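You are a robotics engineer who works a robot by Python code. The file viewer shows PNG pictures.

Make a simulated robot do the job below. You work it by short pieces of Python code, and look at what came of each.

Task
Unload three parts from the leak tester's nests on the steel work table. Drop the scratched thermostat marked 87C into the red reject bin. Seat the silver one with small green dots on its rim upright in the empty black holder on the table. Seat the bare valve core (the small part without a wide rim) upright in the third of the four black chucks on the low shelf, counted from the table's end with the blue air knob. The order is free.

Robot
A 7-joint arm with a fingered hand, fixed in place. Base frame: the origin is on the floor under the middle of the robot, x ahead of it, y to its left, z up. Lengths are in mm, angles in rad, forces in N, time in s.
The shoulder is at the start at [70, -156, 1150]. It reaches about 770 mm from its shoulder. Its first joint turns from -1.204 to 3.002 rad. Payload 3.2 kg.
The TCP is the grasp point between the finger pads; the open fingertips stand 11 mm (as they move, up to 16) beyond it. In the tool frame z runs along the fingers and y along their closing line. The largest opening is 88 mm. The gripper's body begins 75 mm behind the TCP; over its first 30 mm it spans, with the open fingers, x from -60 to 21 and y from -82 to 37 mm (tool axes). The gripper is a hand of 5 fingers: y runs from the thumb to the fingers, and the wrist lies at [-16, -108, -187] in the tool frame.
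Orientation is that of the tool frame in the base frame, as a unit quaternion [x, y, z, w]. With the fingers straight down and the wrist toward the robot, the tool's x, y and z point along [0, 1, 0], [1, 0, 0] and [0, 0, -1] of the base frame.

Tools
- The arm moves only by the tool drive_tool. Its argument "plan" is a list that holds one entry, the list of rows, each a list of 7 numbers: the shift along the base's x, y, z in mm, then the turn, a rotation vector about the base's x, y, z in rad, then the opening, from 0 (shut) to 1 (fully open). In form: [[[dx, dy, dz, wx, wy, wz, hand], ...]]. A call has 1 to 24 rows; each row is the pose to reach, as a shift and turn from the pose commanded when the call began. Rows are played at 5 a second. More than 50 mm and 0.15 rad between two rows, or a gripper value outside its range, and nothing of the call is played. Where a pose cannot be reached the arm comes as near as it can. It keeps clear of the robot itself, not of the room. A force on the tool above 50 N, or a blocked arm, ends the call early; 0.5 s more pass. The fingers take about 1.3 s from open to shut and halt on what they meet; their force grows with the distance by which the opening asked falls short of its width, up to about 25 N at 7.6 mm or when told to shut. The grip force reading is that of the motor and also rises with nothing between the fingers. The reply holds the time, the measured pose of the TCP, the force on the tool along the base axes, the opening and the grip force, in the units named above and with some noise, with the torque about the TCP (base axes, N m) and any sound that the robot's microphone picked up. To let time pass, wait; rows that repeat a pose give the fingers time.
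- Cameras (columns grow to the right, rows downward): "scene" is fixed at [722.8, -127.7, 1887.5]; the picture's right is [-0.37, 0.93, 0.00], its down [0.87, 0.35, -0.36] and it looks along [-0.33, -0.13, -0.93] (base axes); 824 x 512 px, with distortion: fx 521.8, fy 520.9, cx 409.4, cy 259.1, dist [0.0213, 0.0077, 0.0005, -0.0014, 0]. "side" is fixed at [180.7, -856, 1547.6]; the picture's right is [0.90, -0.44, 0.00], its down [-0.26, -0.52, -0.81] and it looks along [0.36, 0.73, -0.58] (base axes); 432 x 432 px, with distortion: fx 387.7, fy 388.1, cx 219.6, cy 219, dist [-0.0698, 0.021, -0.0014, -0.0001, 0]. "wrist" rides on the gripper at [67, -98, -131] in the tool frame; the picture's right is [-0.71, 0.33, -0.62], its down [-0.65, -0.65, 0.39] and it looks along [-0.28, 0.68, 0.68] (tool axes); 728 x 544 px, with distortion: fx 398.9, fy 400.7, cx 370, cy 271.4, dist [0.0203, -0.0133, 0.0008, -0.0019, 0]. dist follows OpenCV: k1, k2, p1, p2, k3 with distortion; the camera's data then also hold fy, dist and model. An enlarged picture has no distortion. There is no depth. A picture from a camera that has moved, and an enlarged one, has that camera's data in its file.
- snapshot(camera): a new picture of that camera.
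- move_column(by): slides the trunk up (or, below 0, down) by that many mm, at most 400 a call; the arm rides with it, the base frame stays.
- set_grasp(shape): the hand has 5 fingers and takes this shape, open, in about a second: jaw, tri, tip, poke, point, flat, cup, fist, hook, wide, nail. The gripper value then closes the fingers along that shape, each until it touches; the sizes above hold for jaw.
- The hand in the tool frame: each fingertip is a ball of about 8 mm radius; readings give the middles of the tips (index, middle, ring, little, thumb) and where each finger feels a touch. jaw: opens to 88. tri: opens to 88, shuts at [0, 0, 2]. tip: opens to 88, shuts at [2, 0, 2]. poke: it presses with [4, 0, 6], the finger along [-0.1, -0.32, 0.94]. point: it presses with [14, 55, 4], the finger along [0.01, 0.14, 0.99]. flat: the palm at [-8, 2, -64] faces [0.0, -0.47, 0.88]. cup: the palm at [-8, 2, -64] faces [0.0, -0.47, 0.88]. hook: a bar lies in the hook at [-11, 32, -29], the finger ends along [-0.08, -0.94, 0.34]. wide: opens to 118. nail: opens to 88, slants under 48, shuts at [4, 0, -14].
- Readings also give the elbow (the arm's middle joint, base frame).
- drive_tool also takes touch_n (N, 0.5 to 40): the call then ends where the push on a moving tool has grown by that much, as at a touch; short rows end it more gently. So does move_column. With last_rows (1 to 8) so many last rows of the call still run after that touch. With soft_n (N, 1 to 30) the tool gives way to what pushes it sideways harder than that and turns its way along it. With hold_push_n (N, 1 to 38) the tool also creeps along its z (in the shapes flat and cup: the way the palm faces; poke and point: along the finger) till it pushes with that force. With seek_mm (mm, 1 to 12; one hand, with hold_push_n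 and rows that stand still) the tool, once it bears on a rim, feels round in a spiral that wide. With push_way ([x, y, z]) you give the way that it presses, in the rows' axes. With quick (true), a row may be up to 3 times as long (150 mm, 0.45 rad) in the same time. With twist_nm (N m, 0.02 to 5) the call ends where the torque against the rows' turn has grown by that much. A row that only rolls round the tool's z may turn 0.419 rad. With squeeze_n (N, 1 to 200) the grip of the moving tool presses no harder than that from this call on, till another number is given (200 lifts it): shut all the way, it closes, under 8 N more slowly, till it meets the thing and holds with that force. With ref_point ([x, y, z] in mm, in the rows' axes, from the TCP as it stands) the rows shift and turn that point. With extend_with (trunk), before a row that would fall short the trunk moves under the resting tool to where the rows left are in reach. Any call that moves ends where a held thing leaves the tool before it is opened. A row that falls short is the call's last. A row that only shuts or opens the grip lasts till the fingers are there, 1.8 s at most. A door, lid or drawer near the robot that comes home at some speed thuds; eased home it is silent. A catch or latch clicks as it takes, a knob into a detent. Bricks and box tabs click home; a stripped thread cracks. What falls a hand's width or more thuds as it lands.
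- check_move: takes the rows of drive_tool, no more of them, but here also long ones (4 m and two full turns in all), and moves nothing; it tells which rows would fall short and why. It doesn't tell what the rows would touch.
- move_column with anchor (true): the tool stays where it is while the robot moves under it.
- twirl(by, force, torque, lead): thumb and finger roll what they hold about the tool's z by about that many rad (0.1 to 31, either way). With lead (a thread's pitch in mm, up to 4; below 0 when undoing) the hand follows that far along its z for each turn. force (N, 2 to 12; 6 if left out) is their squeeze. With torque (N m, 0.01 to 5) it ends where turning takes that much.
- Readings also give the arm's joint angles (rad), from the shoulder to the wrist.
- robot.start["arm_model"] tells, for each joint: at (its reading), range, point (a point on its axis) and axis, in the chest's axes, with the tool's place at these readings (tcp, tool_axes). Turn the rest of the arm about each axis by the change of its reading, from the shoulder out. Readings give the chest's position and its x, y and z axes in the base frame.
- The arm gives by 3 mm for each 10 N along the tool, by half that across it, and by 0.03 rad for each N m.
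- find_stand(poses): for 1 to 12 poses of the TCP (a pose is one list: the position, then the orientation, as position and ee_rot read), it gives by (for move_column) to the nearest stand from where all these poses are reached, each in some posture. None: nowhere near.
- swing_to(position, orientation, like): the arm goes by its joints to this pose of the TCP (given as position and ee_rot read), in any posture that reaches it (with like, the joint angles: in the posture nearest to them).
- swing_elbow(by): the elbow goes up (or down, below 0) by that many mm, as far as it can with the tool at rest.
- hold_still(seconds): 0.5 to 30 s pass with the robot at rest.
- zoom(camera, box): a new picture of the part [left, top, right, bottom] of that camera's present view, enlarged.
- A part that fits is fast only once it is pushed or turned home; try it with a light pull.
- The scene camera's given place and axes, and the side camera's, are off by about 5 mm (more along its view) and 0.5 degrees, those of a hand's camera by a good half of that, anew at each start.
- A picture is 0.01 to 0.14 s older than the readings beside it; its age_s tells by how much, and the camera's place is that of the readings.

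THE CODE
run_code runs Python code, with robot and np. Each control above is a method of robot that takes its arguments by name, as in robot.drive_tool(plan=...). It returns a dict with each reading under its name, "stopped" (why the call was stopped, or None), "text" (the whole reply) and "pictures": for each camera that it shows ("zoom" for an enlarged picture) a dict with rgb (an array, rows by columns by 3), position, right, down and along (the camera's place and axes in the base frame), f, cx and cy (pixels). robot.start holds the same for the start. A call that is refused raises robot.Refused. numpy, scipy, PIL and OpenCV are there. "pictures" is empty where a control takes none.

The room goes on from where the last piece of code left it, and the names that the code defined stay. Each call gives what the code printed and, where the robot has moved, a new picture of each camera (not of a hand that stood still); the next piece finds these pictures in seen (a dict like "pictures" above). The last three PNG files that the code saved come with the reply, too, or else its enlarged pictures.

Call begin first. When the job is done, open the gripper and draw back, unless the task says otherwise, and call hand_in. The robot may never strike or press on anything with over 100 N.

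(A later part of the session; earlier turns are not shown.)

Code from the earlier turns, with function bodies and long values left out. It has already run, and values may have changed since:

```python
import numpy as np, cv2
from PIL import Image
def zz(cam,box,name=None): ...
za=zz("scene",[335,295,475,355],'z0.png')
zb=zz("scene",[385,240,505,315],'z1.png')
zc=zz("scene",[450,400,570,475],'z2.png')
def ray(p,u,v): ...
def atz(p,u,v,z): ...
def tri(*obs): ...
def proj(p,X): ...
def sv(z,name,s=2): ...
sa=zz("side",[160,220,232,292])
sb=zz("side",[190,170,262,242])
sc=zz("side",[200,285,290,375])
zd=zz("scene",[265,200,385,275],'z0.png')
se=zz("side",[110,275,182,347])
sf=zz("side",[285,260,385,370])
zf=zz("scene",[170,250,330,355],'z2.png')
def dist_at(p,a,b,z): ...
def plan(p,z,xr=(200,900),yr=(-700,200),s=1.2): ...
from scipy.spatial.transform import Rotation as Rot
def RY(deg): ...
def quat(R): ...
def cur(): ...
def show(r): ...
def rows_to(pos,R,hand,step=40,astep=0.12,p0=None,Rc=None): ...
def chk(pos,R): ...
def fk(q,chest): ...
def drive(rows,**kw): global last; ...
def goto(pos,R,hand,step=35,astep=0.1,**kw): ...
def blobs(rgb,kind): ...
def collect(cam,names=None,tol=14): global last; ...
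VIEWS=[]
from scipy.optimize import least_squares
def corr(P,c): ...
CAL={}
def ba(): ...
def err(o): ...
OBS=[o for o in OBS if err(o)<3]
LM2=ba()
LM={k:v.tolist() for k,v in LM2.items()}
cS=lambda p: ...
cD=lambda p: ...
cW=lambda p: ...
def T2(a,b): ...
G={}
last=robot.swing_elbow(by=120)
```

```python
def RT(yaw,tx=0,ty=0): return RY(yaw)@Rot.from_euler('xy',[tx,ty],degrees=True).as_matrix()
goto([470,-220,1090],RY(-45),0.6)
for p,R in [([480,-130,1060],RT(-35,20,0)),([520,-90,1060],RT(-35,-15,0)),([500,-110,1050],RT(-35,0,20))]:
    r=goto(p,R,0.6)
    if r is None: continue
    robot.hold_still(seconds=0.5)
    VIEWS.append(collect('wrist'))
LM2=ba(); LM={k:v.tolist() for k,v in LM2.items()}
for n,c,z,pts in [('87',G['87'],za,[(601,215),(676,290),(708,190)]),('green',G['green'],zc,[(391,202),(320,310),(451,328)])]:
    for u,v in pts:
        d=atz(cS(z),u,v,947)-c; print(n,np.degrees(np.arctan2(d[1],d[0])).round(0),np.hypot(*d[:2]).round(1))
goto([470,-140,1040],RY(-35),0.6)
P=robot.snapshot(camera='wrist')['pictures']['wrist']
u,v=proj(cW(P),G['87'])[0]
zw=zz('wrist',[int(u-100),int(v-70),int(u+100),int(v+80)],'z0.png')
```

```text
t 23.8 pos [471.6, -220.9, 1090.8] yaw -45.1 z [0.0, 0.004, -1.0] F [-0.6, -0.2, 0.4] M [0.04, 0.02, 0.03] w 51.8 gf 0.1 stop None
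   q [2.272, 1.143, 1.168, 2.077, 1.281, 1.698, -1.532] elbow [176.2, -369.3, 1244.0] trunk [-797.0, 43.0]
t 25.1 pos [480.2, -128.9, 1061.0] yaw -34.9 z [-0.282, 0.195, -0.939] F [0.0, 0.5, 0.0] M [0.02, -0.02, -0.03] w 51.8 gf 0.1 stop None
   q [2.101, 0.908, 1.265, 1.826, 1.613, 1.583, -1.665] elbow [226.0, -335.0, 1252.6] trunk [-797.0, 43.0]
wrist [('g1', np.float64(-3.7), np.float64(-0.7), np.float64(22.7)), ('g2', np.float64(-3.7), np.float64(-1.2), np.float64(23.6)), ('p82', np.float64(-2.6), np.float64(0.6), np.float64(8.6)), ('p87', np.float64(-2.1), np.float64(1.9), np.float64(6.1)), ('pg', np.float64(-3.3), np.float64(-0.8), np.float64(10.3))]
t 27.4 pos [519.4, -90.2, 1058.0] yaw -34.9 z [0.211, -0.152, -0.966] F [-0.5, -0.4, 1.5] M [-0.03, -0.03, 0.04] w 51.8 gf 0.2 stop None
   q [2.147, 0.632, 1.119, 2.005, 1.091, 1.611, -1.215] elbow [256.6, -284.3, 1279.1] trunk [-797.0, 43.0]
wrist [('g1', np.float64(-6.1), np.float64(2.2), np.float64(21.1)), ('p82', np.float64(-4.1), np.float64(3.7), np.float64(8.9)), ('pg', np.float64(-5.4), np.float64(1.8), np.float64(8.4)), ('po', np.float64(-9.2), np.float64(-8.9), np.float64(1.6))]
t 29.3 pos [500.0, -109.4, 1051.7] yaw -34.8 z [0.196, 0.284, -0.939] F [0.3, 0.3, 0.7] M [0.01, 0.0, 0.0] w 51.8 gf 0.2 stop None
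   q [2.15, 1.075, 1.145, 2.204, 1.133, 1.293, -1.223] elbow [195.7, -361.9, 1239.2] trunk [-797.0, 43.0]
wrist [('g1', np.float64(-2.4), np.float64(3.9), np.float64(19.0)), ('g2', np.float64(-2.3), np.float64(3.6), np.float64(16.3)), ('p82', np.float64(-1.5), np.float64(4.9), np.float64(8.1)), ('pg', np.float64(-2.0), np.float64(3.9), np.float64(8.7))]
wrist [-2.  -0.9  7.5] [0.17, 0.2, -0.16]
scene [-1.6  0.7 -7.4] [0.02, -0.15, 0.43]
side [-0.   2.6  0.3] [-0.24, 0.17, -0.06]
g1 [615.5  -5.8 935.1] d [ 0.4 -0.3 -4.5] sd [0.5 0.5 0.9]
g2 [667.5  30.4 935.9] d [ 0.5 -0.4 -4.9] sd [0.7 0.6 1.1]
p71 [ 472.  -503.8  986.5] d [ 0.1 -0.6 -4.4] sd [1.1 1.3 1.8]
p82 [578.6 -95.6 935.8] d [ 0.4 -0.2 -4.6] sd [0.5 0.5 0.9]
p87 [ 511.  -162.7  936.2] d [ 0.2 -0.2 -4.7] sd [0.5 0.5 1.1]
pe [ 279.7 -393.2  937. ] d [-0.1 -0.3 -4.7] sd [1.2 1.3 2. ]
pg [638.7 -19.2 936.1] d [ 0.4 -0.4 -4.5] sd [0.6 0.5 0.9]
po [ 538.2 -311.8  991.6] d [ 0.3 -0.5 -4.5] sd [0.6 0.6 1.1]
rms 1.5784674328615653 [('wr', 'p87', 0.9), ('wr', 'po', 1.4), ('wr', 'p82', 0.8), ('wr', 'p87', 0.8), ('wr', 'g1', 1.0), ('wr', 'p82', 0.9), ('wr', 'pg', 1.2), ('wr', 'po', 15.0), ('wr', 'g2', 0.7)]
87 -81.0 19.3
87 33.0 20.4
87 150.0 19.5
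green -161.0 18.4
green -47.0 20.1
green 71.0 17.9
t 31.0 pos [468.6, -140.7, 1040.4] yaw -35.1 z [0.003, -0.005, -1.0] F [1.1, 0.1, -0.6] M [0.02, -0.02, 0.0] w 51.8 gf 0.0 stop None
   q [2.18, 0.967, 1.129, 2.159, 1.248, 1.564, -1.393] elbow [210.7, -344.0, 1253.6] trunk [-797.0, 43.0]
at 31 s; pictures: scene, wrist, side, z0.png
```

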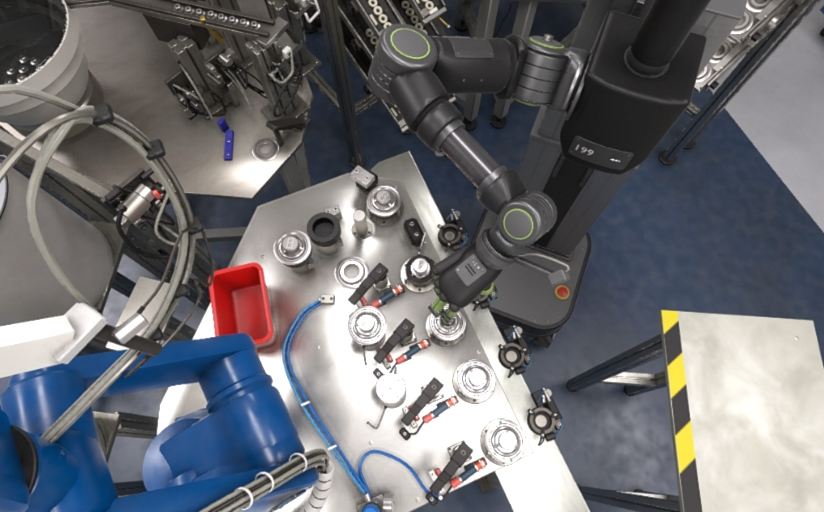

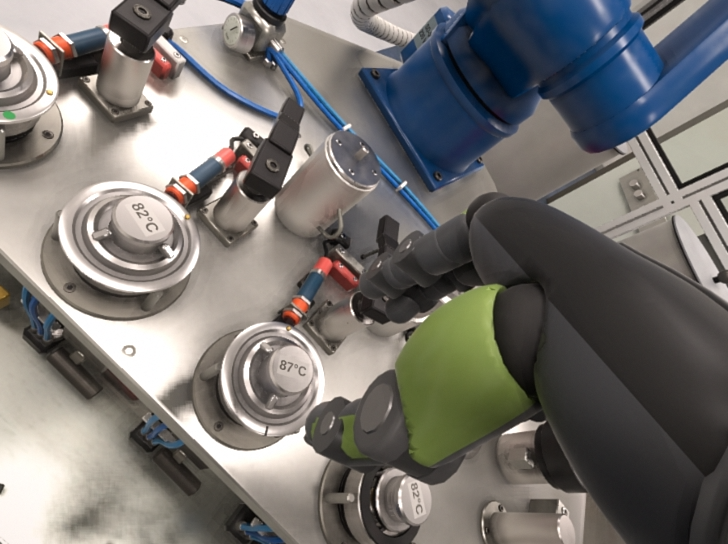

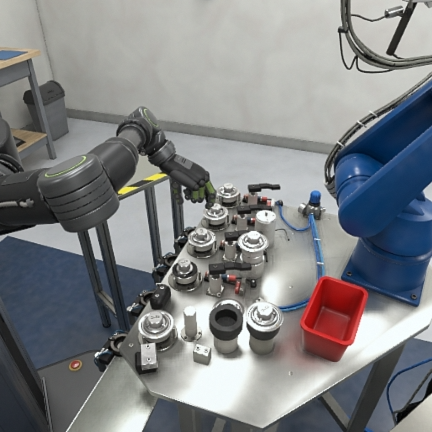

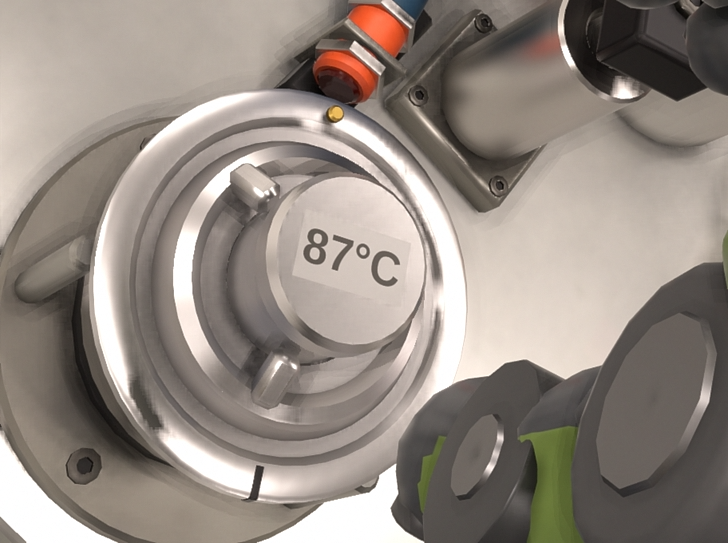

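```python
OBS=[o for o in OBS if err(o)<3]
LM2=ba(); LM={k:v.tolist() for k,v in LM2.items()}
for n,a,b in [('core',(zb,244,171),(sa,291,501)),('87',(za,662,222),(sa,501,134)),('green',(zc,397,279),(sb,457,184)),('holder',(zd,398,185),(sc,251,310)),('71',(zd,175,293),(sc,616,224)),
  ('jaw',(zb,714,306),(se,373,232)),('c1',(zf,460,70),(sf,165,515)),('c2',(zf,220,112),(sf,560,652)),('c3',(zf,510,430),(sf,325,132)),('table',(zf,737,472),(sf,85,205)),('clamp',(za,412,267),(sa,842,161))]:
    X,e=T2(a,b);G[n]=X;print(n,X,e)
print('87 w',tri((cW(zw),352,258),(cS(za),662,222),(cD(sa),501/2,134/2)))
print('strut out',tri((cW(zw),264,400),(cD(sa),403/2,192/2)), 'strut in',tri((cW(zw),286,358),(cD(sa),428/2,174/2)))
def fine(pos,R,hand,tol=0.6,n=3):
    for i in range(n):
        p,Rc=cur()
        if np.linalg.norm(np.array(pos)-p)<tol and np.linalg.norm(Rot.from_matrix(R@Rc.T).as_rotvec())<0.006: break
        rows=rows_to(pos,R,hand,20,0.05); drive(rows+[rows[-1]]*2)
c=G['87']
goto([c[0],c[1],985],RY(-80),0.0)
drive([[0,0,0,0,0,0,0.0]]*3)
fine([c[0],c[1],978],RY(-82),0.0)
print(last['text'])
```

```text
wrist [-1.6 -0.2  8. ] [0.28, 0.07, -0.14]
scene [-1.4  0.4 -7.3] [0.0, -0.14, 0.47]
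side [-0.4  2.5  1. ] [-0.24, 0.18, -0.01]
g1 [615.4  -5.8 935.1] d [-0.1  0.1 -0. ] sd [0.5 0.5 0.9]
g2 [667.4  30.5 935.8] d [-0.1  0.1 -0.1] sd [0.7 0.6 1.1]
p71 [ 471.6 -503.5  986.7] d [-0.4  0.3  0.1] sd [1.1 1.3 1.7]
p82 [578.5 -95.5 935.8] d [-0.1  0.1  0. ] sd [0.5 0.5 0.9]
p87 [ 510.9 -162.5  936.3] d [-0.   0.2  0.1] sd [0.5 0.5 1.1]
pe [ 279.5 -392.7  937.2] d [-0.2  0.4  0.2] sd [1.2 1.3 2. ]
pg [638.6 -19.1 936.1] d [-0.1  0.1 -0.1] sd [0.6 0.5 0.9]
po [ 537.8 -311.7  991.6] d [-0.4  0.2  0.1] sd [0.6 0.6 1.1]
rms 0.35080727329817324 [('wr', 'p87', 1.0), ('wr', 'po', 1.0), ('wr', 'p82', 0.7), ('wr', 'p87', 0.9), ('wr', 'g1', 0.9), ('wr', 'p82', 0.9), ('wr', 'pg', 1.2)]
core [ 399.  -239.6  953.7] [0.1, 0.1]
87 [ 480.5 -154.6  954.2] [0.3, 0.3]
green [641.7  12.8 953.7] [0.3, 0.3]
holder [ 402.1 -439.6  975.9] [0.1, 0.1]
71 [ 463.4 -472.9 1004.2] [0.0, 0.0]
jaw [315.6 -98.2 750.5] [0.0, 0.0]
c1 [ 514.9 -518.1  974.1] [1.1, 1.1]
c2 [ 566.  -592.7  982.4] [1.9, 1.9]
c3 [ 632.4 -434.3  974.8] [1.2, 1.2]
table [ 607.7 -369.5  898.1] [0.1, 0.1]
clamp [ 526.8 -219.6  976.5] [0.4, 0.4]
87 w (array([ 480.7, -154.5,  954.2]), [0.3, 0.4, 0.2])
strut out (array([ 461.6, -145.8,  939. ]), [0.2, 0.2]) strut in (array([ 467.1, -147.6,  943.4]), [0.1, 0.1])
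t 33.0 pos [480.5, -155.0, 984.3] yaw -79.9 z [-0.006, -0.001, -1.0] F [-0.1, 0.4, -0.6] M [-0.02, -0.02, -0.01] w 13.5 gf 0.1 stop None
   q [2.023, 0.637, 1.051, 1.792, 1.461, 1.766, -0.71] elbow [269.0, -283.7, 1251.6] trunk [-797.0, 43.0]
t 34.1 pos [480.3, -154.6, 984.6] yaw -79.8 z [-0.002, 0.002, -1.0] F [0.1, 0.7, 0.3] M [-0.05, -0.01, 0.02] w 4.3 gf 0.0 stop None
   q [2.023, 0.637, 1.051, 1.794, 1.461, 1.766, -0.712] elbow [269.0, -283.7, 1251.6] trunk [-797.0, 43.0]
t 35.1 pos [480.9, -154.0, 977.7] yaw -82.3 z [-0.004, -0.004, -1.0] F [0.1, -0.2, 0.3] M [-0.03, 0.0, 0.02] w 7.5 gf 0.1 stop None
   q [2.004, 0.613, 1.047, 1.765, 1.473, 1.773, -0.668] elbow [272.3, -275.9, 1250.3] trunk [-797.0, 43.0]
t 36.2 pos [482.2, -154.6, 977.4] yaw -82.0 z [0.006, 0.0, -1.0] F [0.6, 0.0, 1.2] M [0.0, -0.02, -0.01] w 5.7 gf 0.0 stop None
   q [2.009, 0.625, 1.045, 1.778, 1.464, 1.765, -0.672] elbow [272.4, -278.1, 1250.5] trunk [-797.0, 43.0]
t 37.3 pos [478.5, -154.7, 978.9] yaw -81.9 z [0.003, 0.01, -1.0] F [-0.4, -0.9, 0.4] M [0.02, -0.04, 0.03] w 0.0 gf 0.1 stop None
   q [2.012, 0.634, 1.049, 1.787, 1.471, 1.765, -0.674] elbow [269.0, -281.5, 1251.7] trunk [-797.0, 43.0]
t: 37.3
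position: [478.5, -154.7, 978.9]
ee_rot: [0.997, 0.071, 0.002, -0.005]
ft_force: [-0.4, -0.9, 0.4]
mean force: [-0.11, -0.04, -0.19]
moment: [0.02, -0.04, 0.03]
gripper_width: 0.0
grip_force: 0.1
shape: tri
fingertips: [[8.6, 9.9, 0.7], [-9.3, -0.8, 2.0], [-28.7, -5.7, -47.6], [-41.9, -6.4, -52.8], [2.3, -1.1, 0.9]]
joint angles: [2.012, 0.634, 1.049, 1.787, 1.471, 1.765, -0.674]
elbow: [269.0, -281.5, 1251.7]
joints allow a turn about the tool's z of: [4.014, -1.92]
trunk travel left (down, up): [-797.0, 43.0]
chest position: [0.9, -0.7, 1171.1]
chest axes: [[1.0, 0.0, -0.0008], [0.0, 1.0, 0.0011], [0.0008, -0.0011, 1.0]]
at 37 s; pictures: scene, wrist, side
```

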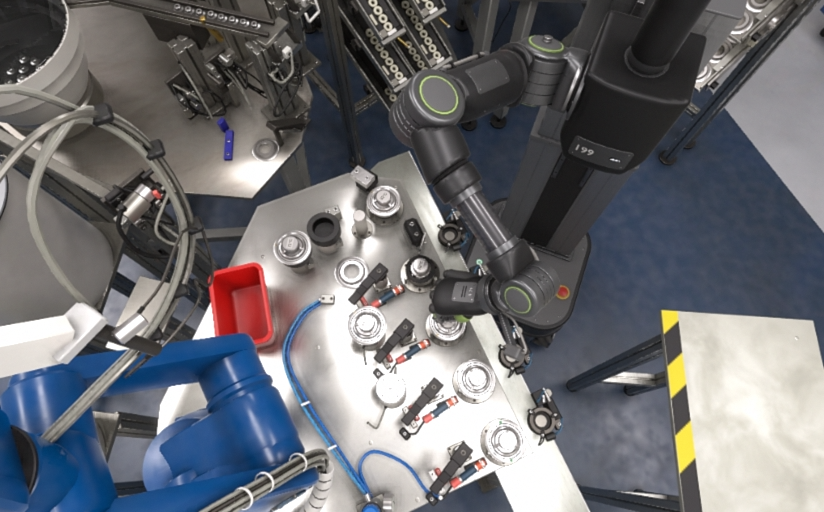

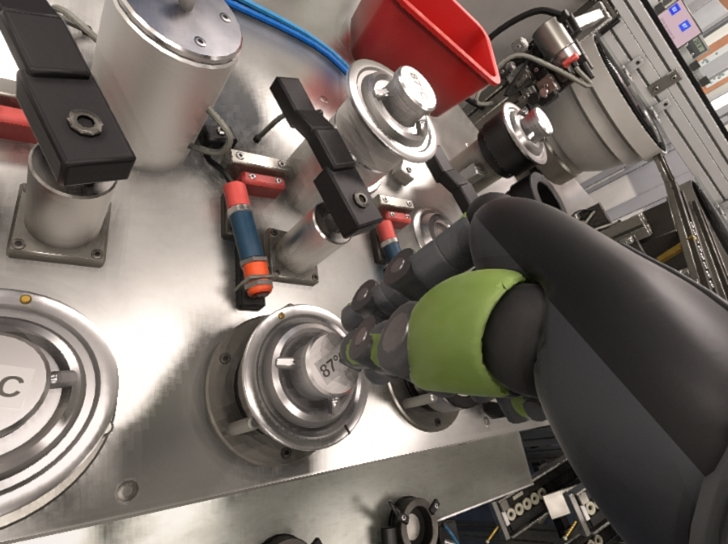

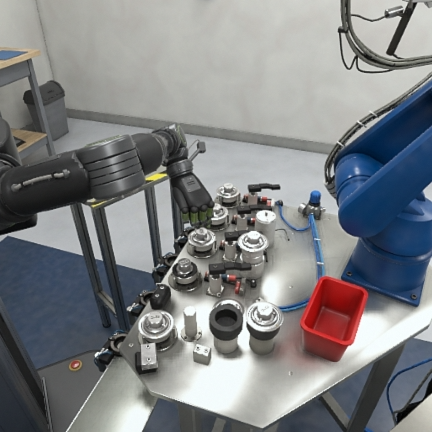

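```python
drive([[0,0,-2*i,0,0,0,0.0] for i in range(1,11)],touch_n=2.0)
print(last['text'])
r=robot.hold_still(seconds=0.6); show(r); print(r['fingertips'])
last=r
drive([[0,0,8,0,0,0,0.0],[0,0,16,0,0,0,0.0],[0,0,20,0,0,0,0.0]])
drive([[0,0,0,0,0,0,0.52]]*5)
print(last['fingertips'])
```

```text
t 39.6 pos [480.2, -155.1, 966.7] yaw -81.9 z [0.003, 0.01, -1.0] F [-0.1, 1.0, -0.2] M [0.0, -0.02, 0.02] w 0.7 gf 24.9 stop stopped in row 9: the force on the tool changed by as much as was asked; the commanded pose now lies on the row's line, as far along as the tool got
   q [1.99, 0.628, 1.033, 1.784, 1.456, 1.74, -0.66] elbow [271.9, -285.2, 1244.4] trunk [-797.0, 43.0]
t: 39.6
position: [480.2, -155.1, 966.7]
ee_rot: [0.997, 0.071, 0.002, -0.005]
ft_force: [-0.1, 1.0, -0.2]
moment: [0.0, -0.02, 0.02]
gripper_width: 0.7
grip_force: 24.9
shape: tri
fingertips: [[4.5, 7.7, 1.1], [-11.3, -4.2, -1.0], [-28.5, -3.0, -56.1], [-42.3, -4.8, -60.4], [1.0, -0.7, 0.3]]
joint angles: [1.99, 0.628, 1.033, 1.784, 1.456, 1.74, -0.66]
elbow: [271.9, -285.2, 1244.4]
joints allow a turn about the tool's z of: [4.014, -1.92]
trunk travel left (down, up): [-797.0, 43.0]
chest position: [0.8, -0.6, 1171.0]
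chest axes: [[1.0, 0.0, -0.0008], [0.0, 1.0, 0.001], [0.0008, -0.001, 1.0]]
stopped in row 9: the force on the tool changed by as much as was asked; the commanded pose now lies on the row's line, as far along as the tool got
t 40.2 pos [478.9, -153.5, 966.6] yaw -81.9 z [0.003, 0.008, -1.0] F [-0.3, -1.5, 0.3] M [0.01, -0.01, 0.0] w 0.7 gf 24.8 stop None
   q [1.99, 0.628, 1.033, 1.787, 1.456, 1.742, -0.656] elbow [271.5, -279.7, 1243.8] trunk [-797.0, 43.0]
[[4.5, 7.7, 1.1], [-11.3, -4.2, -1.0], [-28.5, -3.0, -56.1], [-42.3, -4.8, -60.4], [1.0, -0.7, 0.3]]
t 41.0 pos [480.5, -155.1, 986.0] yaw -81.9 z [0.003, 0.01, -1.0] F [0.9, 0.0, -0.1] M [0.01, 0.01, 0.0] w 0.7 gf 25.0 stop None
   q [2.026, 0.634, 1.051, 1.784, 1.482, 1.773, -0.682] elbow [268.7, -280.9, 1254.6] trunk [-797.0, 43.0]
t 43.2 pos [480.6, -155.2, 985.8] yaw -81.9 z [0.003, 0.01, -1.0] F [1.0, -0.1, 0.6] M [0.0, 0.0, 0.05] w 42.6 gf 0.1 stop None
   q [2.026, 0.632, 1.051, 1.784, 1.482, 1.772, -0.682] elbow [268.7, -280.9, 1254.6] trunk [-797.0, 43.0]
[[9.4, 26.5, 1.8], [-8.8, 31.1, 3.7], [-28.2, -4.2, -48.2], [-42.5, -7.3, -53.4], [-0.1, -32.1, 2.5]]
at 43 s; pictures: scene, wrist, side
```

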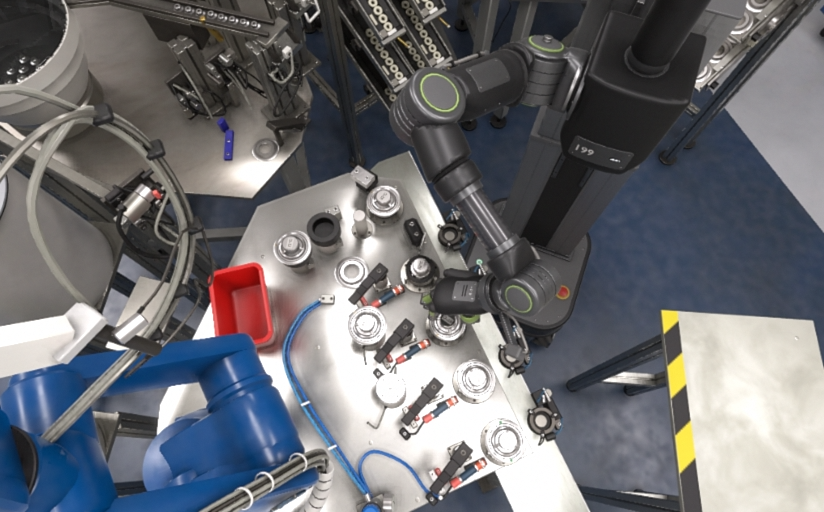

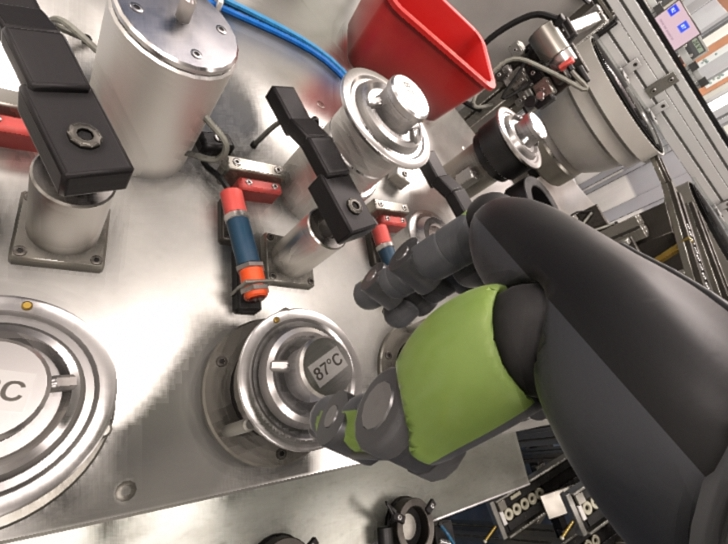

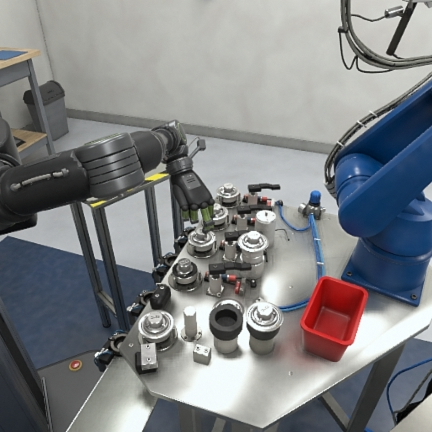

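```python
drive([[0,0,0,0,0,0,0.56]]*3)
p,R=cur(); tgt=G['87']-R[:,1]*1.0; d=tgt-p
rows=[[d[0],d[1],-10,0,0,0,0.56],[d[0],d[1],-20,0,0,0,0.56]]
drive(rows)
p,R=cur()
dz=951.5-p[2]
drive([[0,0,dz*i/6,0,0,0,0.56] for i in range(1,7)]+[[0,0,dz,0,0,0,0.56]]*2,touch_n=3.0)
print(last['fingertips'])
zw=zz('wrist',[230,250,470,450],'z0.png')
s1=zz('side',[165,195,245,275]); sv(s1,'z1.png')
```

```text
t 44.2 pos [480.6, -155.2, 985.8] yaw -81.9 z [0.003, 0.008, -1.0] F [-0.9, -0.2, -1.1] M [0.0, 0.0, 0.01] w 48.1 gf 0.0 stop None
   q [2.026, 0.632, 1.051, 1.784, 1.482, 1.772, -0.682] elbow [268.7, -280.9, 1254.6] trunk [-797.0, 43.0]
t 45.0 pos [479.9, -154.0, 966.8] yaw -81.9 z [0.003, 0.008, -1.0] F [-0.1, 0.0, 0.5] M [0.0, -0.04, -0.01] w 48.1 gf 0.1 stop None
   q [1.993, 0.62, 1.031, 1.782, 1.463, 1.74, -0.656] elbow [273.0, -280.3, 1247.6] trunk [-797.0, 43.0]
t 46.7 pos [479.0, -153.1, 949.4] yaw -81.9 z [0.003, 0.008, -1.0] F [-0.1, -0.5, 0.3] M [0.0, 0.03, 0.0] w 48.1 gf 0.2 stop None
   q [1.963, 0.609, 1.014, 1.777, 1.443, 1.712, -0.635] elbow [277.4, -280.3, 1240.7] trunk [-797.0, 43.0]
[[8.7, 31.8, 3.2], [-8.8, 32.9, 3.2], [-28.2, -4.2, -48.2], [-42.5, -7.3, -53.4], [0.0, -32.4, 2.6]]
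at 47 s; pictures: scene, wrist, side, z0.png, z1.png
```

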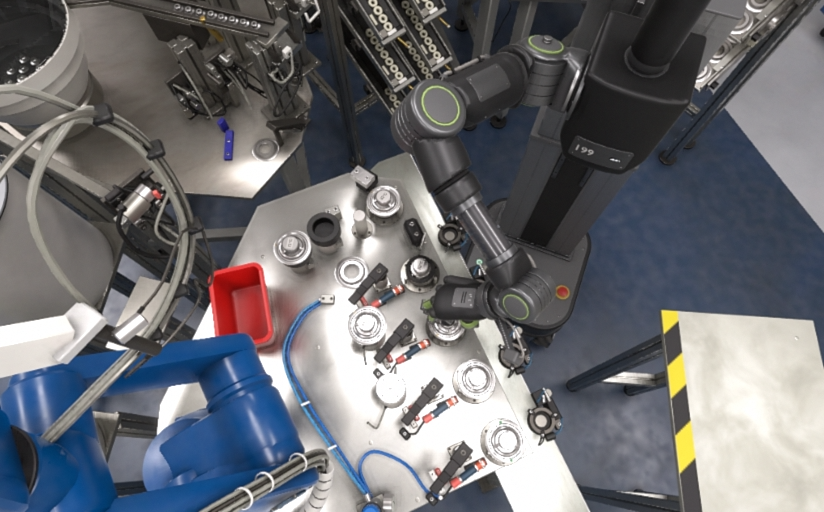

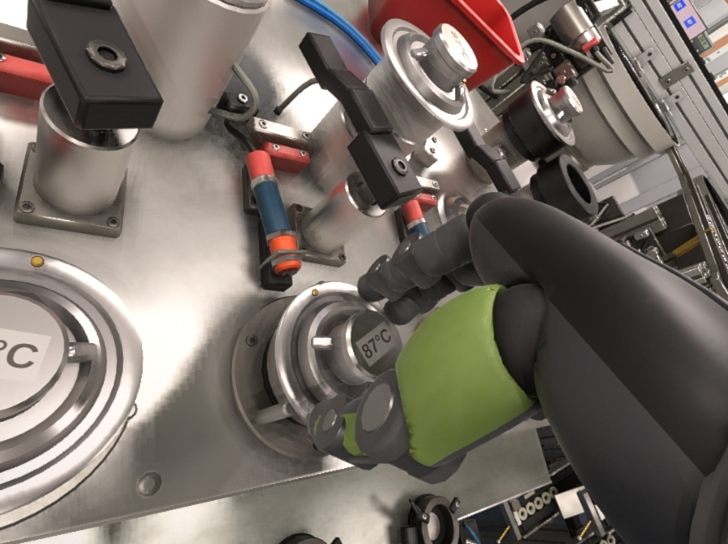

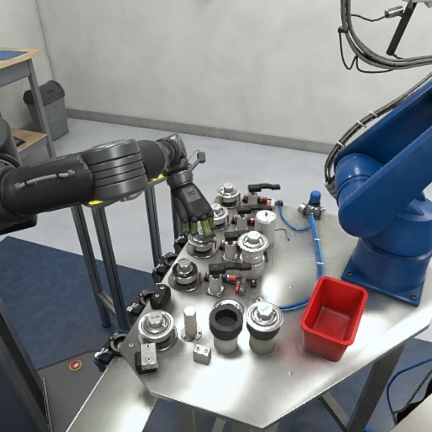

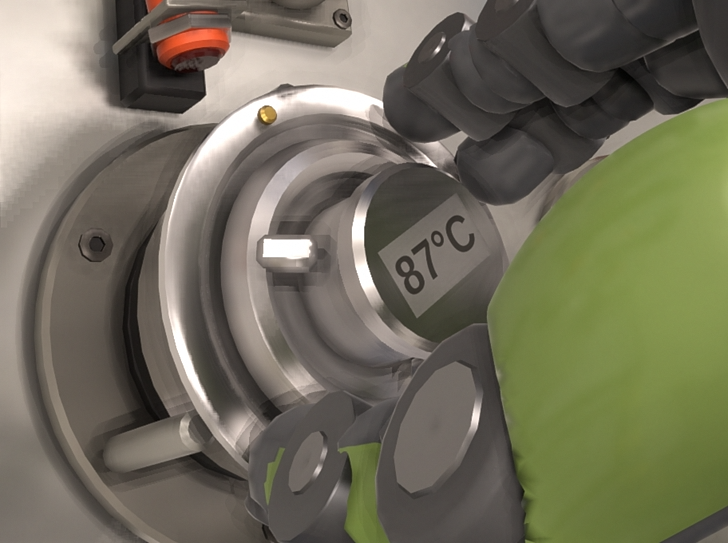

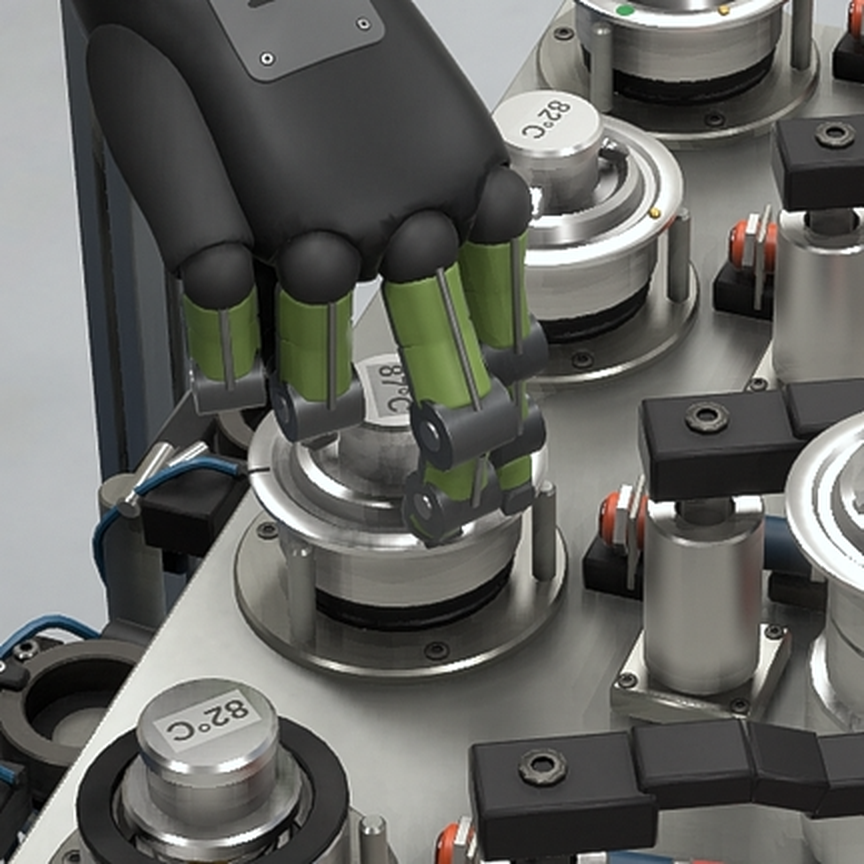

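```python
drive([[1.0,-0.4,1.5,0,0,0,0.56]]*3)
drive([[0,0,0,0,0,0,0.42],[0,0,0,0,0,0,0.36],[0,0,0,0,0,0,0.0],[0,0,0,0,0,0,0.0],[0,0,0,0,0,0,0.0]],squeeze_n=14)
print(last['text'])
zw=zz('wrist',[230,250,470,450],'z0.png')
s1=zz('side',[165,195,245,275]); sv(s1,'z1.png')
```

```text
t 47.4 pos [479.1, -152.9, 953.1] yaw -81.9 z [0.003, 0.01, -1.0] F [0.2, -0.2, -0.9] M [0.05, 0.0, 0.02] w 48.1 gf 0.0 stop None
   q [1.967, 0.611, 1.016, 1.773, 1.445, 1.712, -0.642] elbow [276.1, -279.7, 1241.7] trunk [-797.0, 43.0]
t 51.1 pos [479.0, -153.0, 953.1] yaw -81.9 z [0.003, 0.008, -1.0] F [0.1, -1.2, 1.3] M [-0.08, -0.01, -0.03] w 35.7 gf 0.2 stop None
   q [1.967, 0.611, 1.014, 1.773, 1.443, 1.714, -0.642] elbow [276.1, -279.7, 1241.7] trunk [-797.0, 43.0]
t: 51.1
position: [479.0, -153.0, 953.1]
ee_rot: [0.997, 0.071, 0.002, -0.004]
ft_force: [0.1, -1.2, 1.3]
mean force: [-0.1, 0.04, 0.11]
moment: [-0.08, -0.01, -0.03]
gripper_width: 35.7
grip_force: 0.2
shape: tri
fingertips: [[8.9, 28.3, 3.3], [-8.7, 23.5, 3.0], [-28.3, -3.7, -47.3], [-42.5, -7.3, -53.4], [-0.5, -22.1, 1.9]]
touch: [-, [-5.1, 21.6, 12.1], -, -, [-0.9, -14.2, 2.1]]
joint angles: [1.967, 0.611, 1.014, 1.773, 1.443, 1.714, -0.642]
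elbow: [276.1, -279.7, 1241.7]
joints allow a turn about the tool's z of: [4.014, -1.92]
trunk travel left (down, up): [-797.0, 43.0]
chest position: [0.9, -0.7, 1171.1]
chest axes: [[1.0, 0.0, -0.0008], [0.0, 1.0, 0.0011], [0.0008, -0.0011, 1.0]]
at 51 s; pictures: scene, wrist, side, z0.png, z1.png
```

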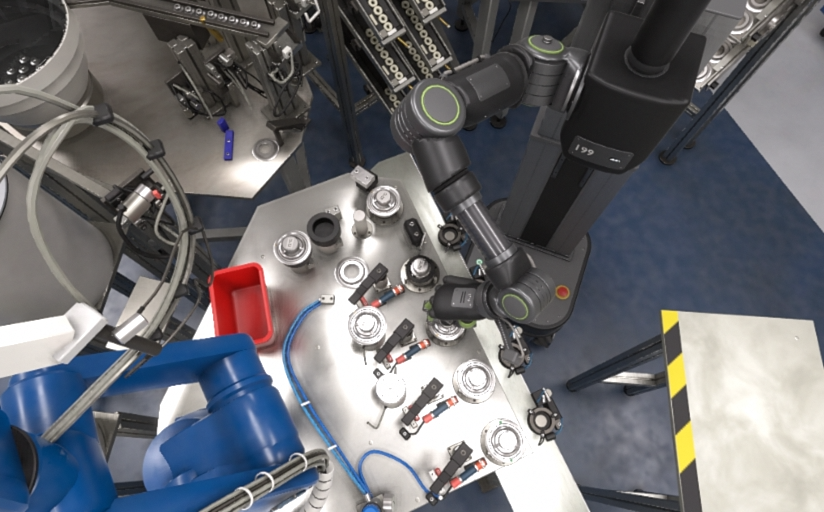

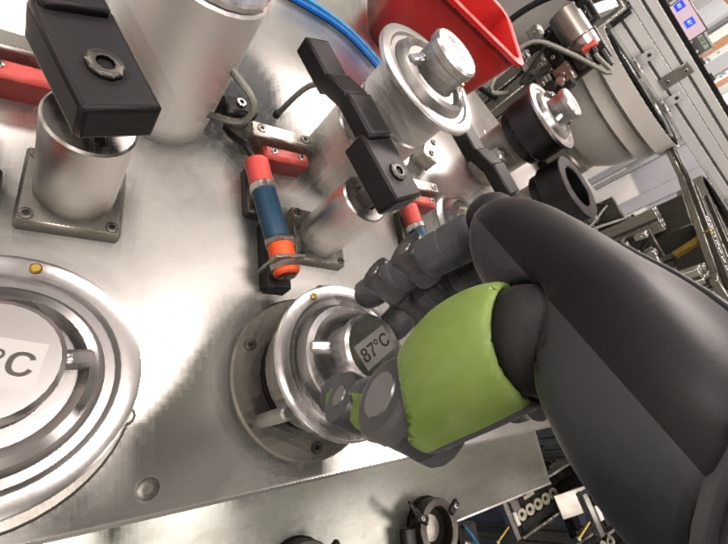

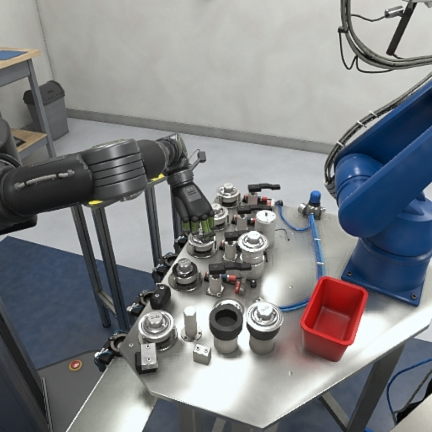

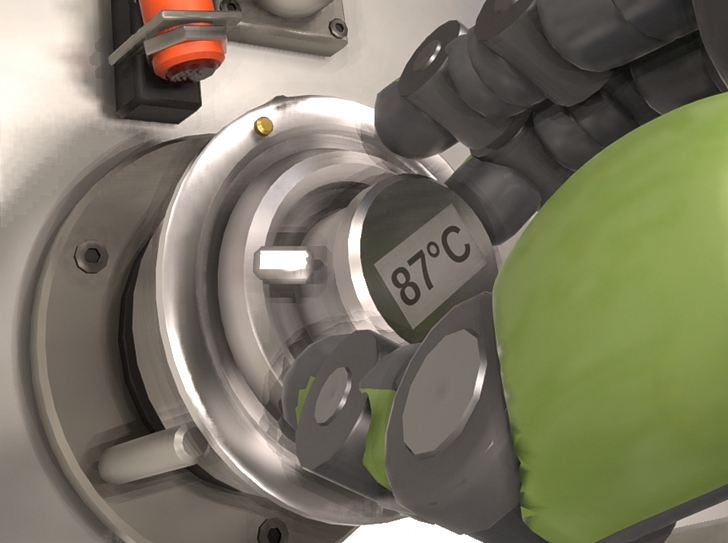

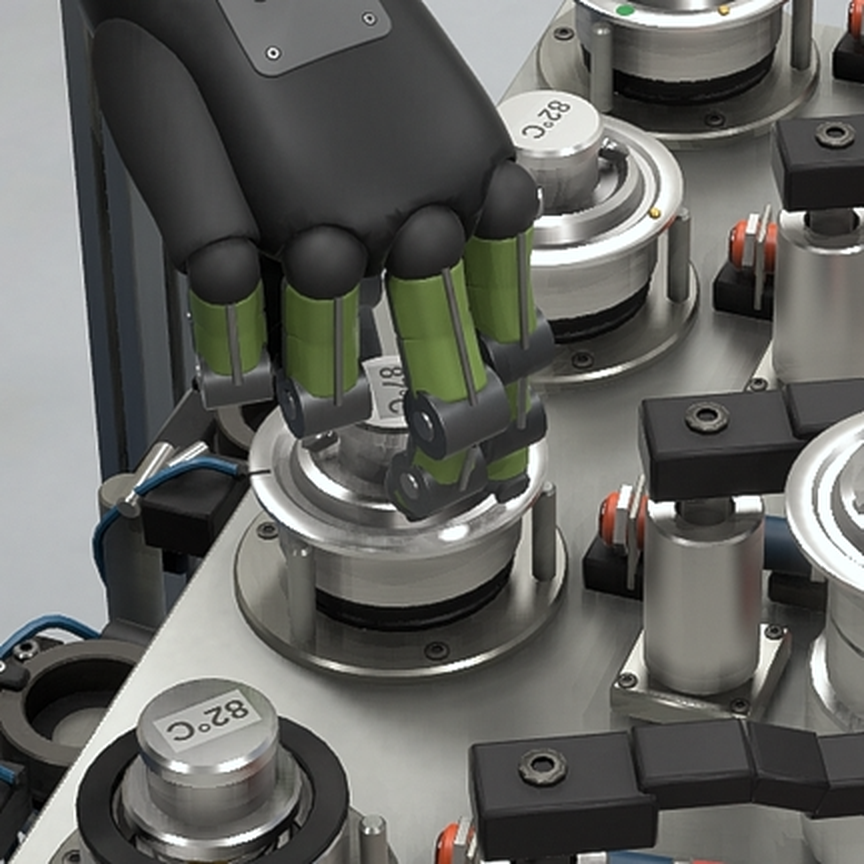

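```python
def fs(r=None):
    r=r or last
    print('   tips',r['fingertips'],[l for l in r['text'].split('\n') if l.startswith('touch') or l.startswith('mean') or 'sound' in l or 'heard' in l])
for i in range(3):
    last=robot.hold_still(seconds=1.0); show(last); fs()
zw=zz('wrist',[230,250,470,450],'z0.png')
```

```text
t 52.1 pos [479.0, -153.1, 953.2] yaw -81.9 z [0.003, 0.008, -1.0] F [0.1, -1.0, 0.2] M [-0.03, 0.01, 0.01] w 35.7 gf 5.1 stop None
   q [1.967, 0.611, 1.014, 1.773, 1.443, 1.714, -0.642] elbow [276.1, -279.7, 1241.7] trunk [-797.0, 43.0]
   tips [[9.1, 27.4, 2.4], [-9.5, 23.2, 4.5], [-28.0, -4.8, -47.8], [-42.5, -7.3, -53.4], [0.4, -22.4, 1.9]] ['mean force: [0.21, -0.09, 0.5]', 'touch: [-, [-4.6, 22.0, 12.0], -, -, -]']
t 53.2 pos [481.0, -153.0, 952.6] yaw -81.9 z [0.004, 0.004, -1.0] F [0.1, -0.1, 2.2] M [-0.09, 0.02, 0.0] w 33.0 gf 5.1 stop None
   q [1.967, 0.609, 1.016, 1.773, 1.445, 1.716, -0.642] elbow [274.4, -280.3, 1241.3] trunk [-797.0, 43.0]
   tips [[8.7, 24.3, 3.4], [-9.1, 21.6, 2.8], [-28.3, -3.8, -50.9], [-42.2, -6.2, -55.8], [0.3, -20.4, 0.7]] ['mean force: [-0.17, 0.02, 1.81]', 'touch: [-, [-3.8, 20.8, 11.9], -, -, [-0.8, -14.6, 2.8]]']
t 54.2 pos [481.0, -153.0, 952.6] yaw -81.9 z [0.004, 0.004, -1.0] F [-0.2, -0.4, 2.3] M [-0.05, -0.01, 0.01] w 33.0 gf 5.0 stop None
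   q [1.967, 0.609, 1.014, 1.773, 1.445, 1.716, -0.642] elbow [274.4, -280.3, 1241.3] trunk [-797.0, 43.0]
   tips [[8.7, 24.3, 3.4], [-9.1, 21.6, 2.8], [-28.3, -3.8, -50.9], [-42.2, -6.2, -55.8], [0.3, -20.4, 0.7]] ['mean force: [0.05, -0.14, 1.97]', 'touch: [-, [-3.5, 20.4, 12.3], -, -, [-0.6, -13.8, 2.0]]']
at 54 s; pictures: scene, wrist, side, z0.png
```

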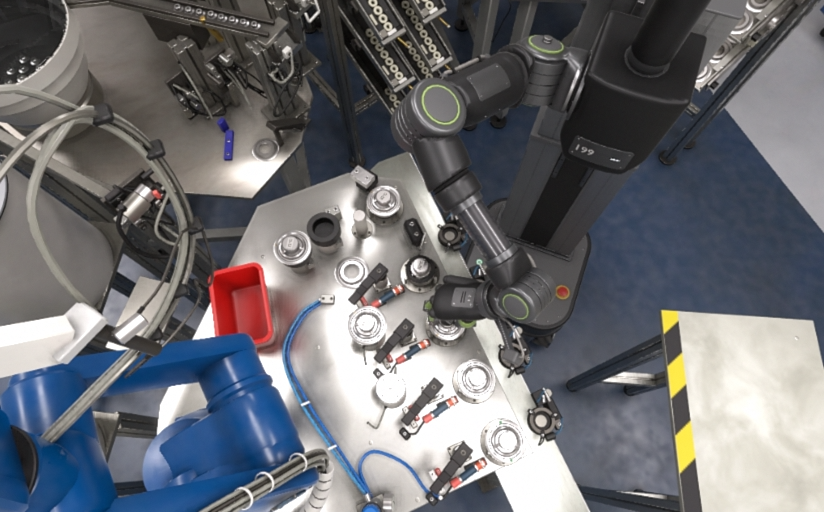

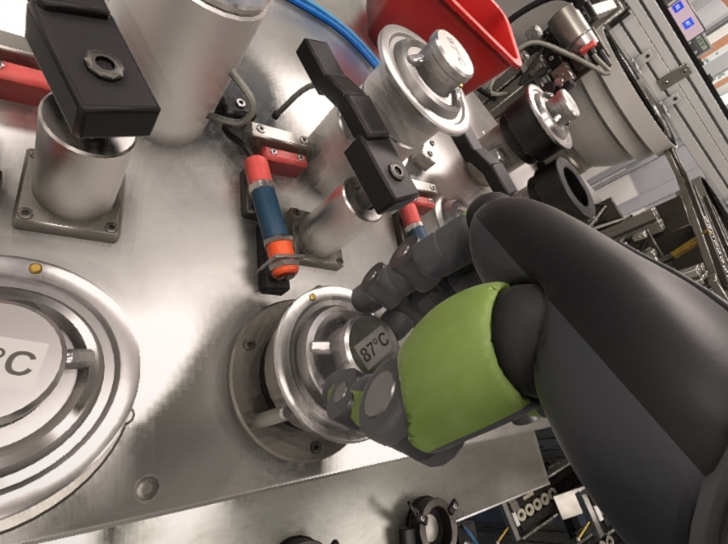

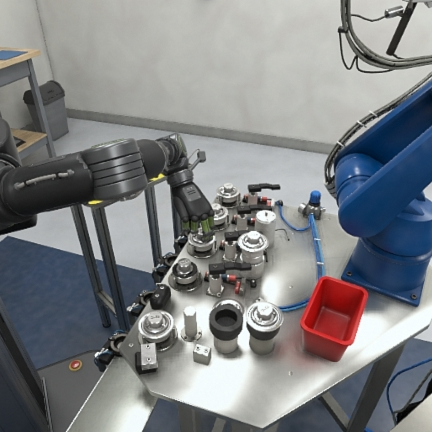

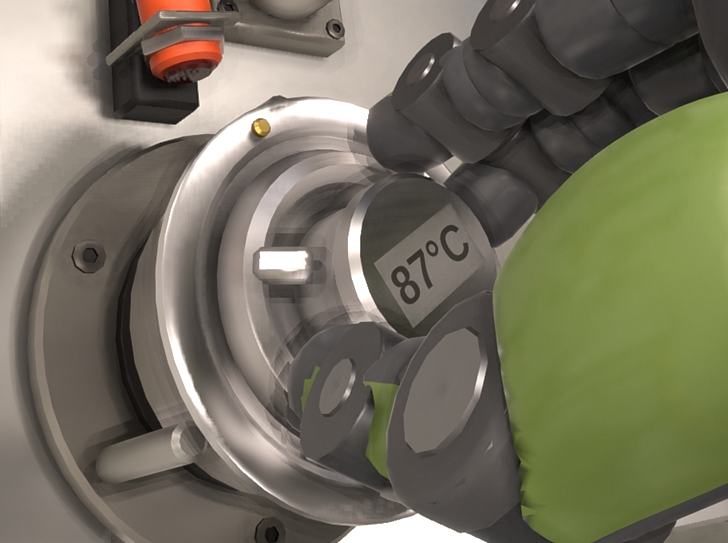

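```python
drive([[0,0,0,0,0,0,0.52]]*3); fs()
drive([[0,-0.5,2.0,0,0,np.radians(-5),0.52]]*3); fs()
drive([[0,0,0,0,0,0,0.0]]*3,squeeze_n=20); fs()
for i in range(2):
    last=robot.hold_still(seconds=1.0); show(last); fs()
zw=zz('wrist',[230,250,470,450],'z0.png')
```

```text
t 55.5 pos [480.4, -153.3, 952.6] yaw -81.9 z [0.003, 0.01, -1.0] F [-0.7, 0.3, -0.1] M [-0.01, 0.02, 0.02] w 44.5 gf 0.0 stop None
   q [1.967, 0.611, 1.016, 1.773, 1.445, 1.712, -0.642] elbow [275.2, -279.5, 1241.4] trunk [-797.0, 43.0]
   tips [[8.4, 31.3, 2.9], [-8.1, 30.8, 2.3], [-28.7, -3.4, -48.4], [-42.6, -7.4, -52.6], [0.3, -30.6, 3.3]] ['mean force: [-0.09, -0.05, 0.61]']
t 56.4 pos [482.5, -154.6, 955.5] yaw -87.1 z [0.0, 0.0, -1.0] F [0.2, 0.3, 0.3] M [0.03, -0.01, 0.01] w 44.5 gf 0.1 stop None
   q [1.955, 0.579, 1.025, 1.717, 1.491, 1.751, -0.59] elbow [282.7, -272.9, 1236.5] trunk [-797.0, 43.0]
   tips [[8.4, 31.3, 2.9], [-8.1, 30.8, 2.3], [-28.7, -3.4, -48.4], [-42.6, -7.4, -52.6], [0.3, -30.6, 3.3]] ['mean force: [-0.33, 0.28, 0.14]']
t 58.5 pos [482.3, -154.4, 955.6] yaw -87.1 z [0.0, -0.002, -1.0] F [-0.1, 0.5, 0.1] M [0.0, 0.04, -0.01] w 23.7 gf 19.6 stop None
   q [1.955, 0.579, 1.025, 1.717, 1.492, 1.751, -0.59] elbow [282.7, -272.9, 1236.5] trunk [-797.0, 43.0]
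   tips [[9.7, 20.6, 3.4], [-9.2, 19.9, 2.9], [-28.1, -3.6, -52.7], [-41.4, -8.2, -58.1], [0.1, -17.1, 2.1]] ['mean force: [-0.17, 0.34, 0.25]', 'touch: [[5.3, 15.7, 3.5], [-5.8, 16.7, 3.4], -, -, [0.7, -10.5, 1.9]]']
t 59.5 pos [482.4, -154.4, 955.6] yaw -87.1 z [0.0, 0.0, -1.0] F [-1.0, 1.4, 0.7] M [-0.04, 0.02, 0.01] w 23.7 gf 20.1 stop None
   q [1.955, 0.581, 1.025, 1.717, 1.492, 1.751, -0.59] elbow [282.7, -272.9, 1236.5] trunk [-797.0, 43.0]
   tips [[9.7, 20.6, 3.4], [-9.2, 19.9, 2.9], [-27.8, -2.9, -55.1], [-42.4, -6.0, -60.2], [0.1, -17.1, 2.1]] ['mean force: [-0.54, 0.43, 0.03]', 'touch: [[6.4, 16.3, 2.8], [-5.7, 16.2, 3.1], -, -, [-0.8, -11.2, 2.0]]']
t 60.5 pos [482.4, -154.4, 955.6] yaw -87.1 z [0.0, 0.0, -1.0] F [-0.4, 0.7, 0.5] M [-0.02, 0.01, -0.03] w 23.7 gf 20.8 stop None
   q [1.955, 0.579, 1.025, 1.717, 1.492, 1.751, -0.59] elbow [282.7, -272.9, 1236.5] trunk [-797.0, 43.0]
   tips [[9.7, 20.6, 3.4], [-9.2, 19.9, 2.9], [-27.8, -2.9, -55.1], [-42.4, -6.0, -60.2], [0.1, -17.1, 2.1]] ['mean force: [-0.49, 0.45, -0.08]', 'touch: [[5.6, 16.0, 4.1], [-6.1, 16.3, 3.0], -, -, [-0.7, -11.0, 2.1]]']
at 60 s; pictures: scene, wrist, side, z0.png
```

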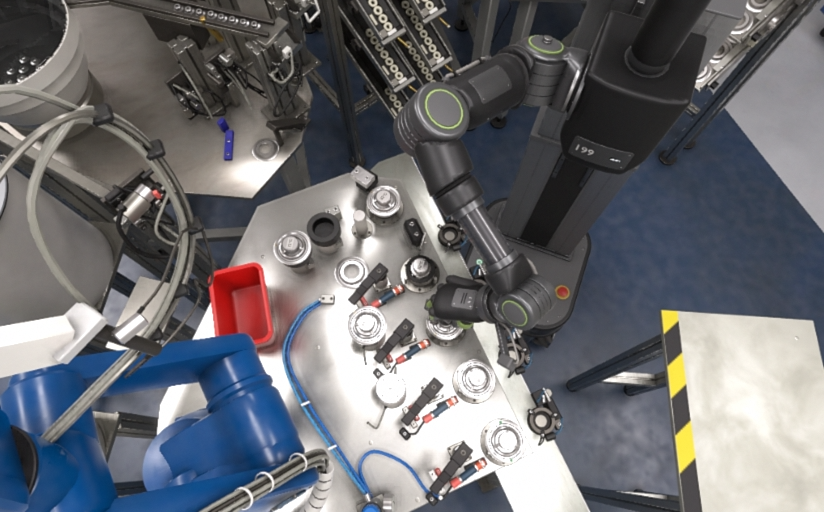

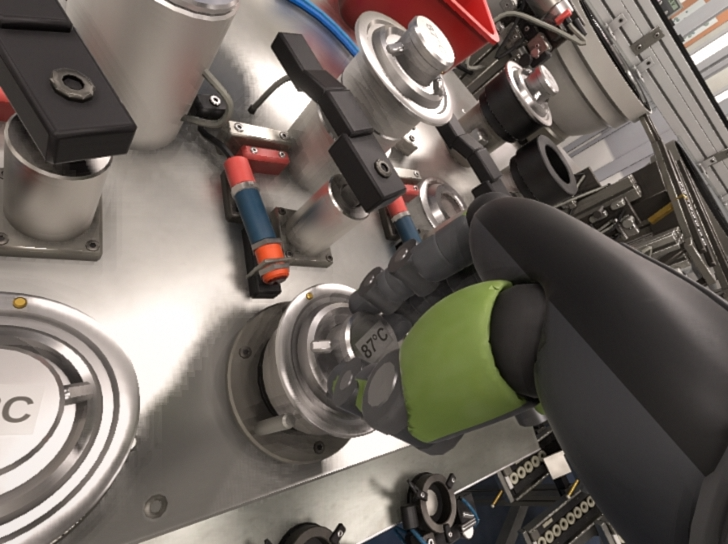

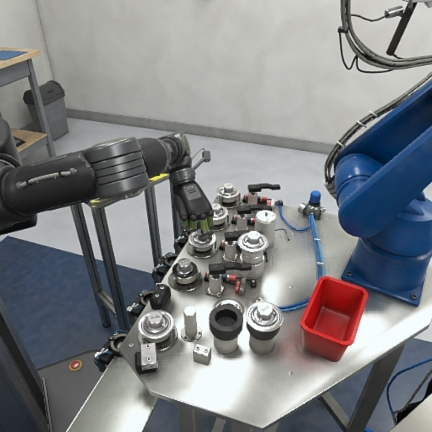

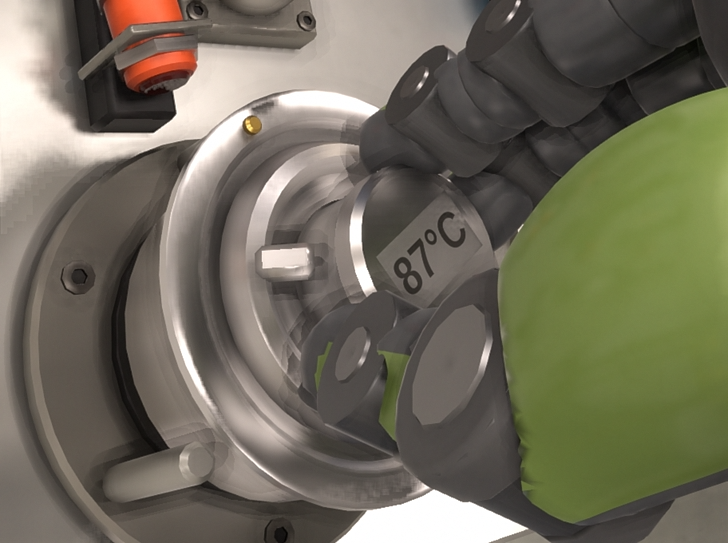

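```python
drive([[0,0,2*i,0,0,0,0.0] for i in range(1,6)]+[[0,0,10,0,0,0,0.0]]*3); fs()
if last['grip_force']>10 and last['gripper_width']>20:
    drive([[0,0,5*i,0,0,0,0.0] for i in range(1,11)]+[[0,0,50,0,0,0,0.0]]*3); fs()
zw=zz('wrist',[230,250,470,450],'z0.png')
s1=zz('side',[165,180,245,260]); sv(s1,'z1.png')
```

```text
t 62.1 pos [481.5, -153.6, 964.9] yaw -87.1 z [0.0, 0.0, -1.0] F [-0.3, 1.3, 0.3] M [0.01, -0.02, -0.01] w 23.6 gf 19.8 stop None
   q [1.974, 0.588, 1.031, 1.724, 1.503, 1.766, -0.599] elbow [278.1, -273.3, 1243.4] trunk [-797.0, 43.0]
   tips [[8.7, 19.4, 3.4], [-7.9, 20.7, 2.1], [-27.8, -2.9, -55.1], [-42.4, -6.0, -60.2], [0.1, -17.1, 2.1]] ['mean force: [0.09, 0.36, -0.72]', 'touch: [[6.0, 16.5, 1.8], [-6.0, 15.7, 2.9], -, -, [-0.7, -10.5, 1.6]]']
t 64.8 pos [480.9, -153.6, 1014.5] yaw -87.1 z [0.0, 0.0, -1.0] F [-0.3, 1.0, -0.9] M [0.0, -0.04, -0.02] w 23.7 gf 20.2 stop None
   q [2.143, 0.564, 0.984, 1.719, 1.628, 1.789, -0.661] elbow [266.2, -267.6, 1279.4] trunk [-797.0, 43.0]
   tips [[8.5, 20.9, 2.8], [-9.9, 19.6, 4.1], [-28.1, -3.1, -56.6], [-41.8, -4.8, -60.1], [0.1, -17.1, 2.1]] ['mean force: [-0.32, 0.4, -0.89]', 'touch: [[6.7, 15.0, 2.3], [-8.2, 14.3, 2.3], -, -, [-1.2, -12.1, 2.0]]']
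at 65 s; pictures: scene, wrist, side, z0.png, z1.png
```

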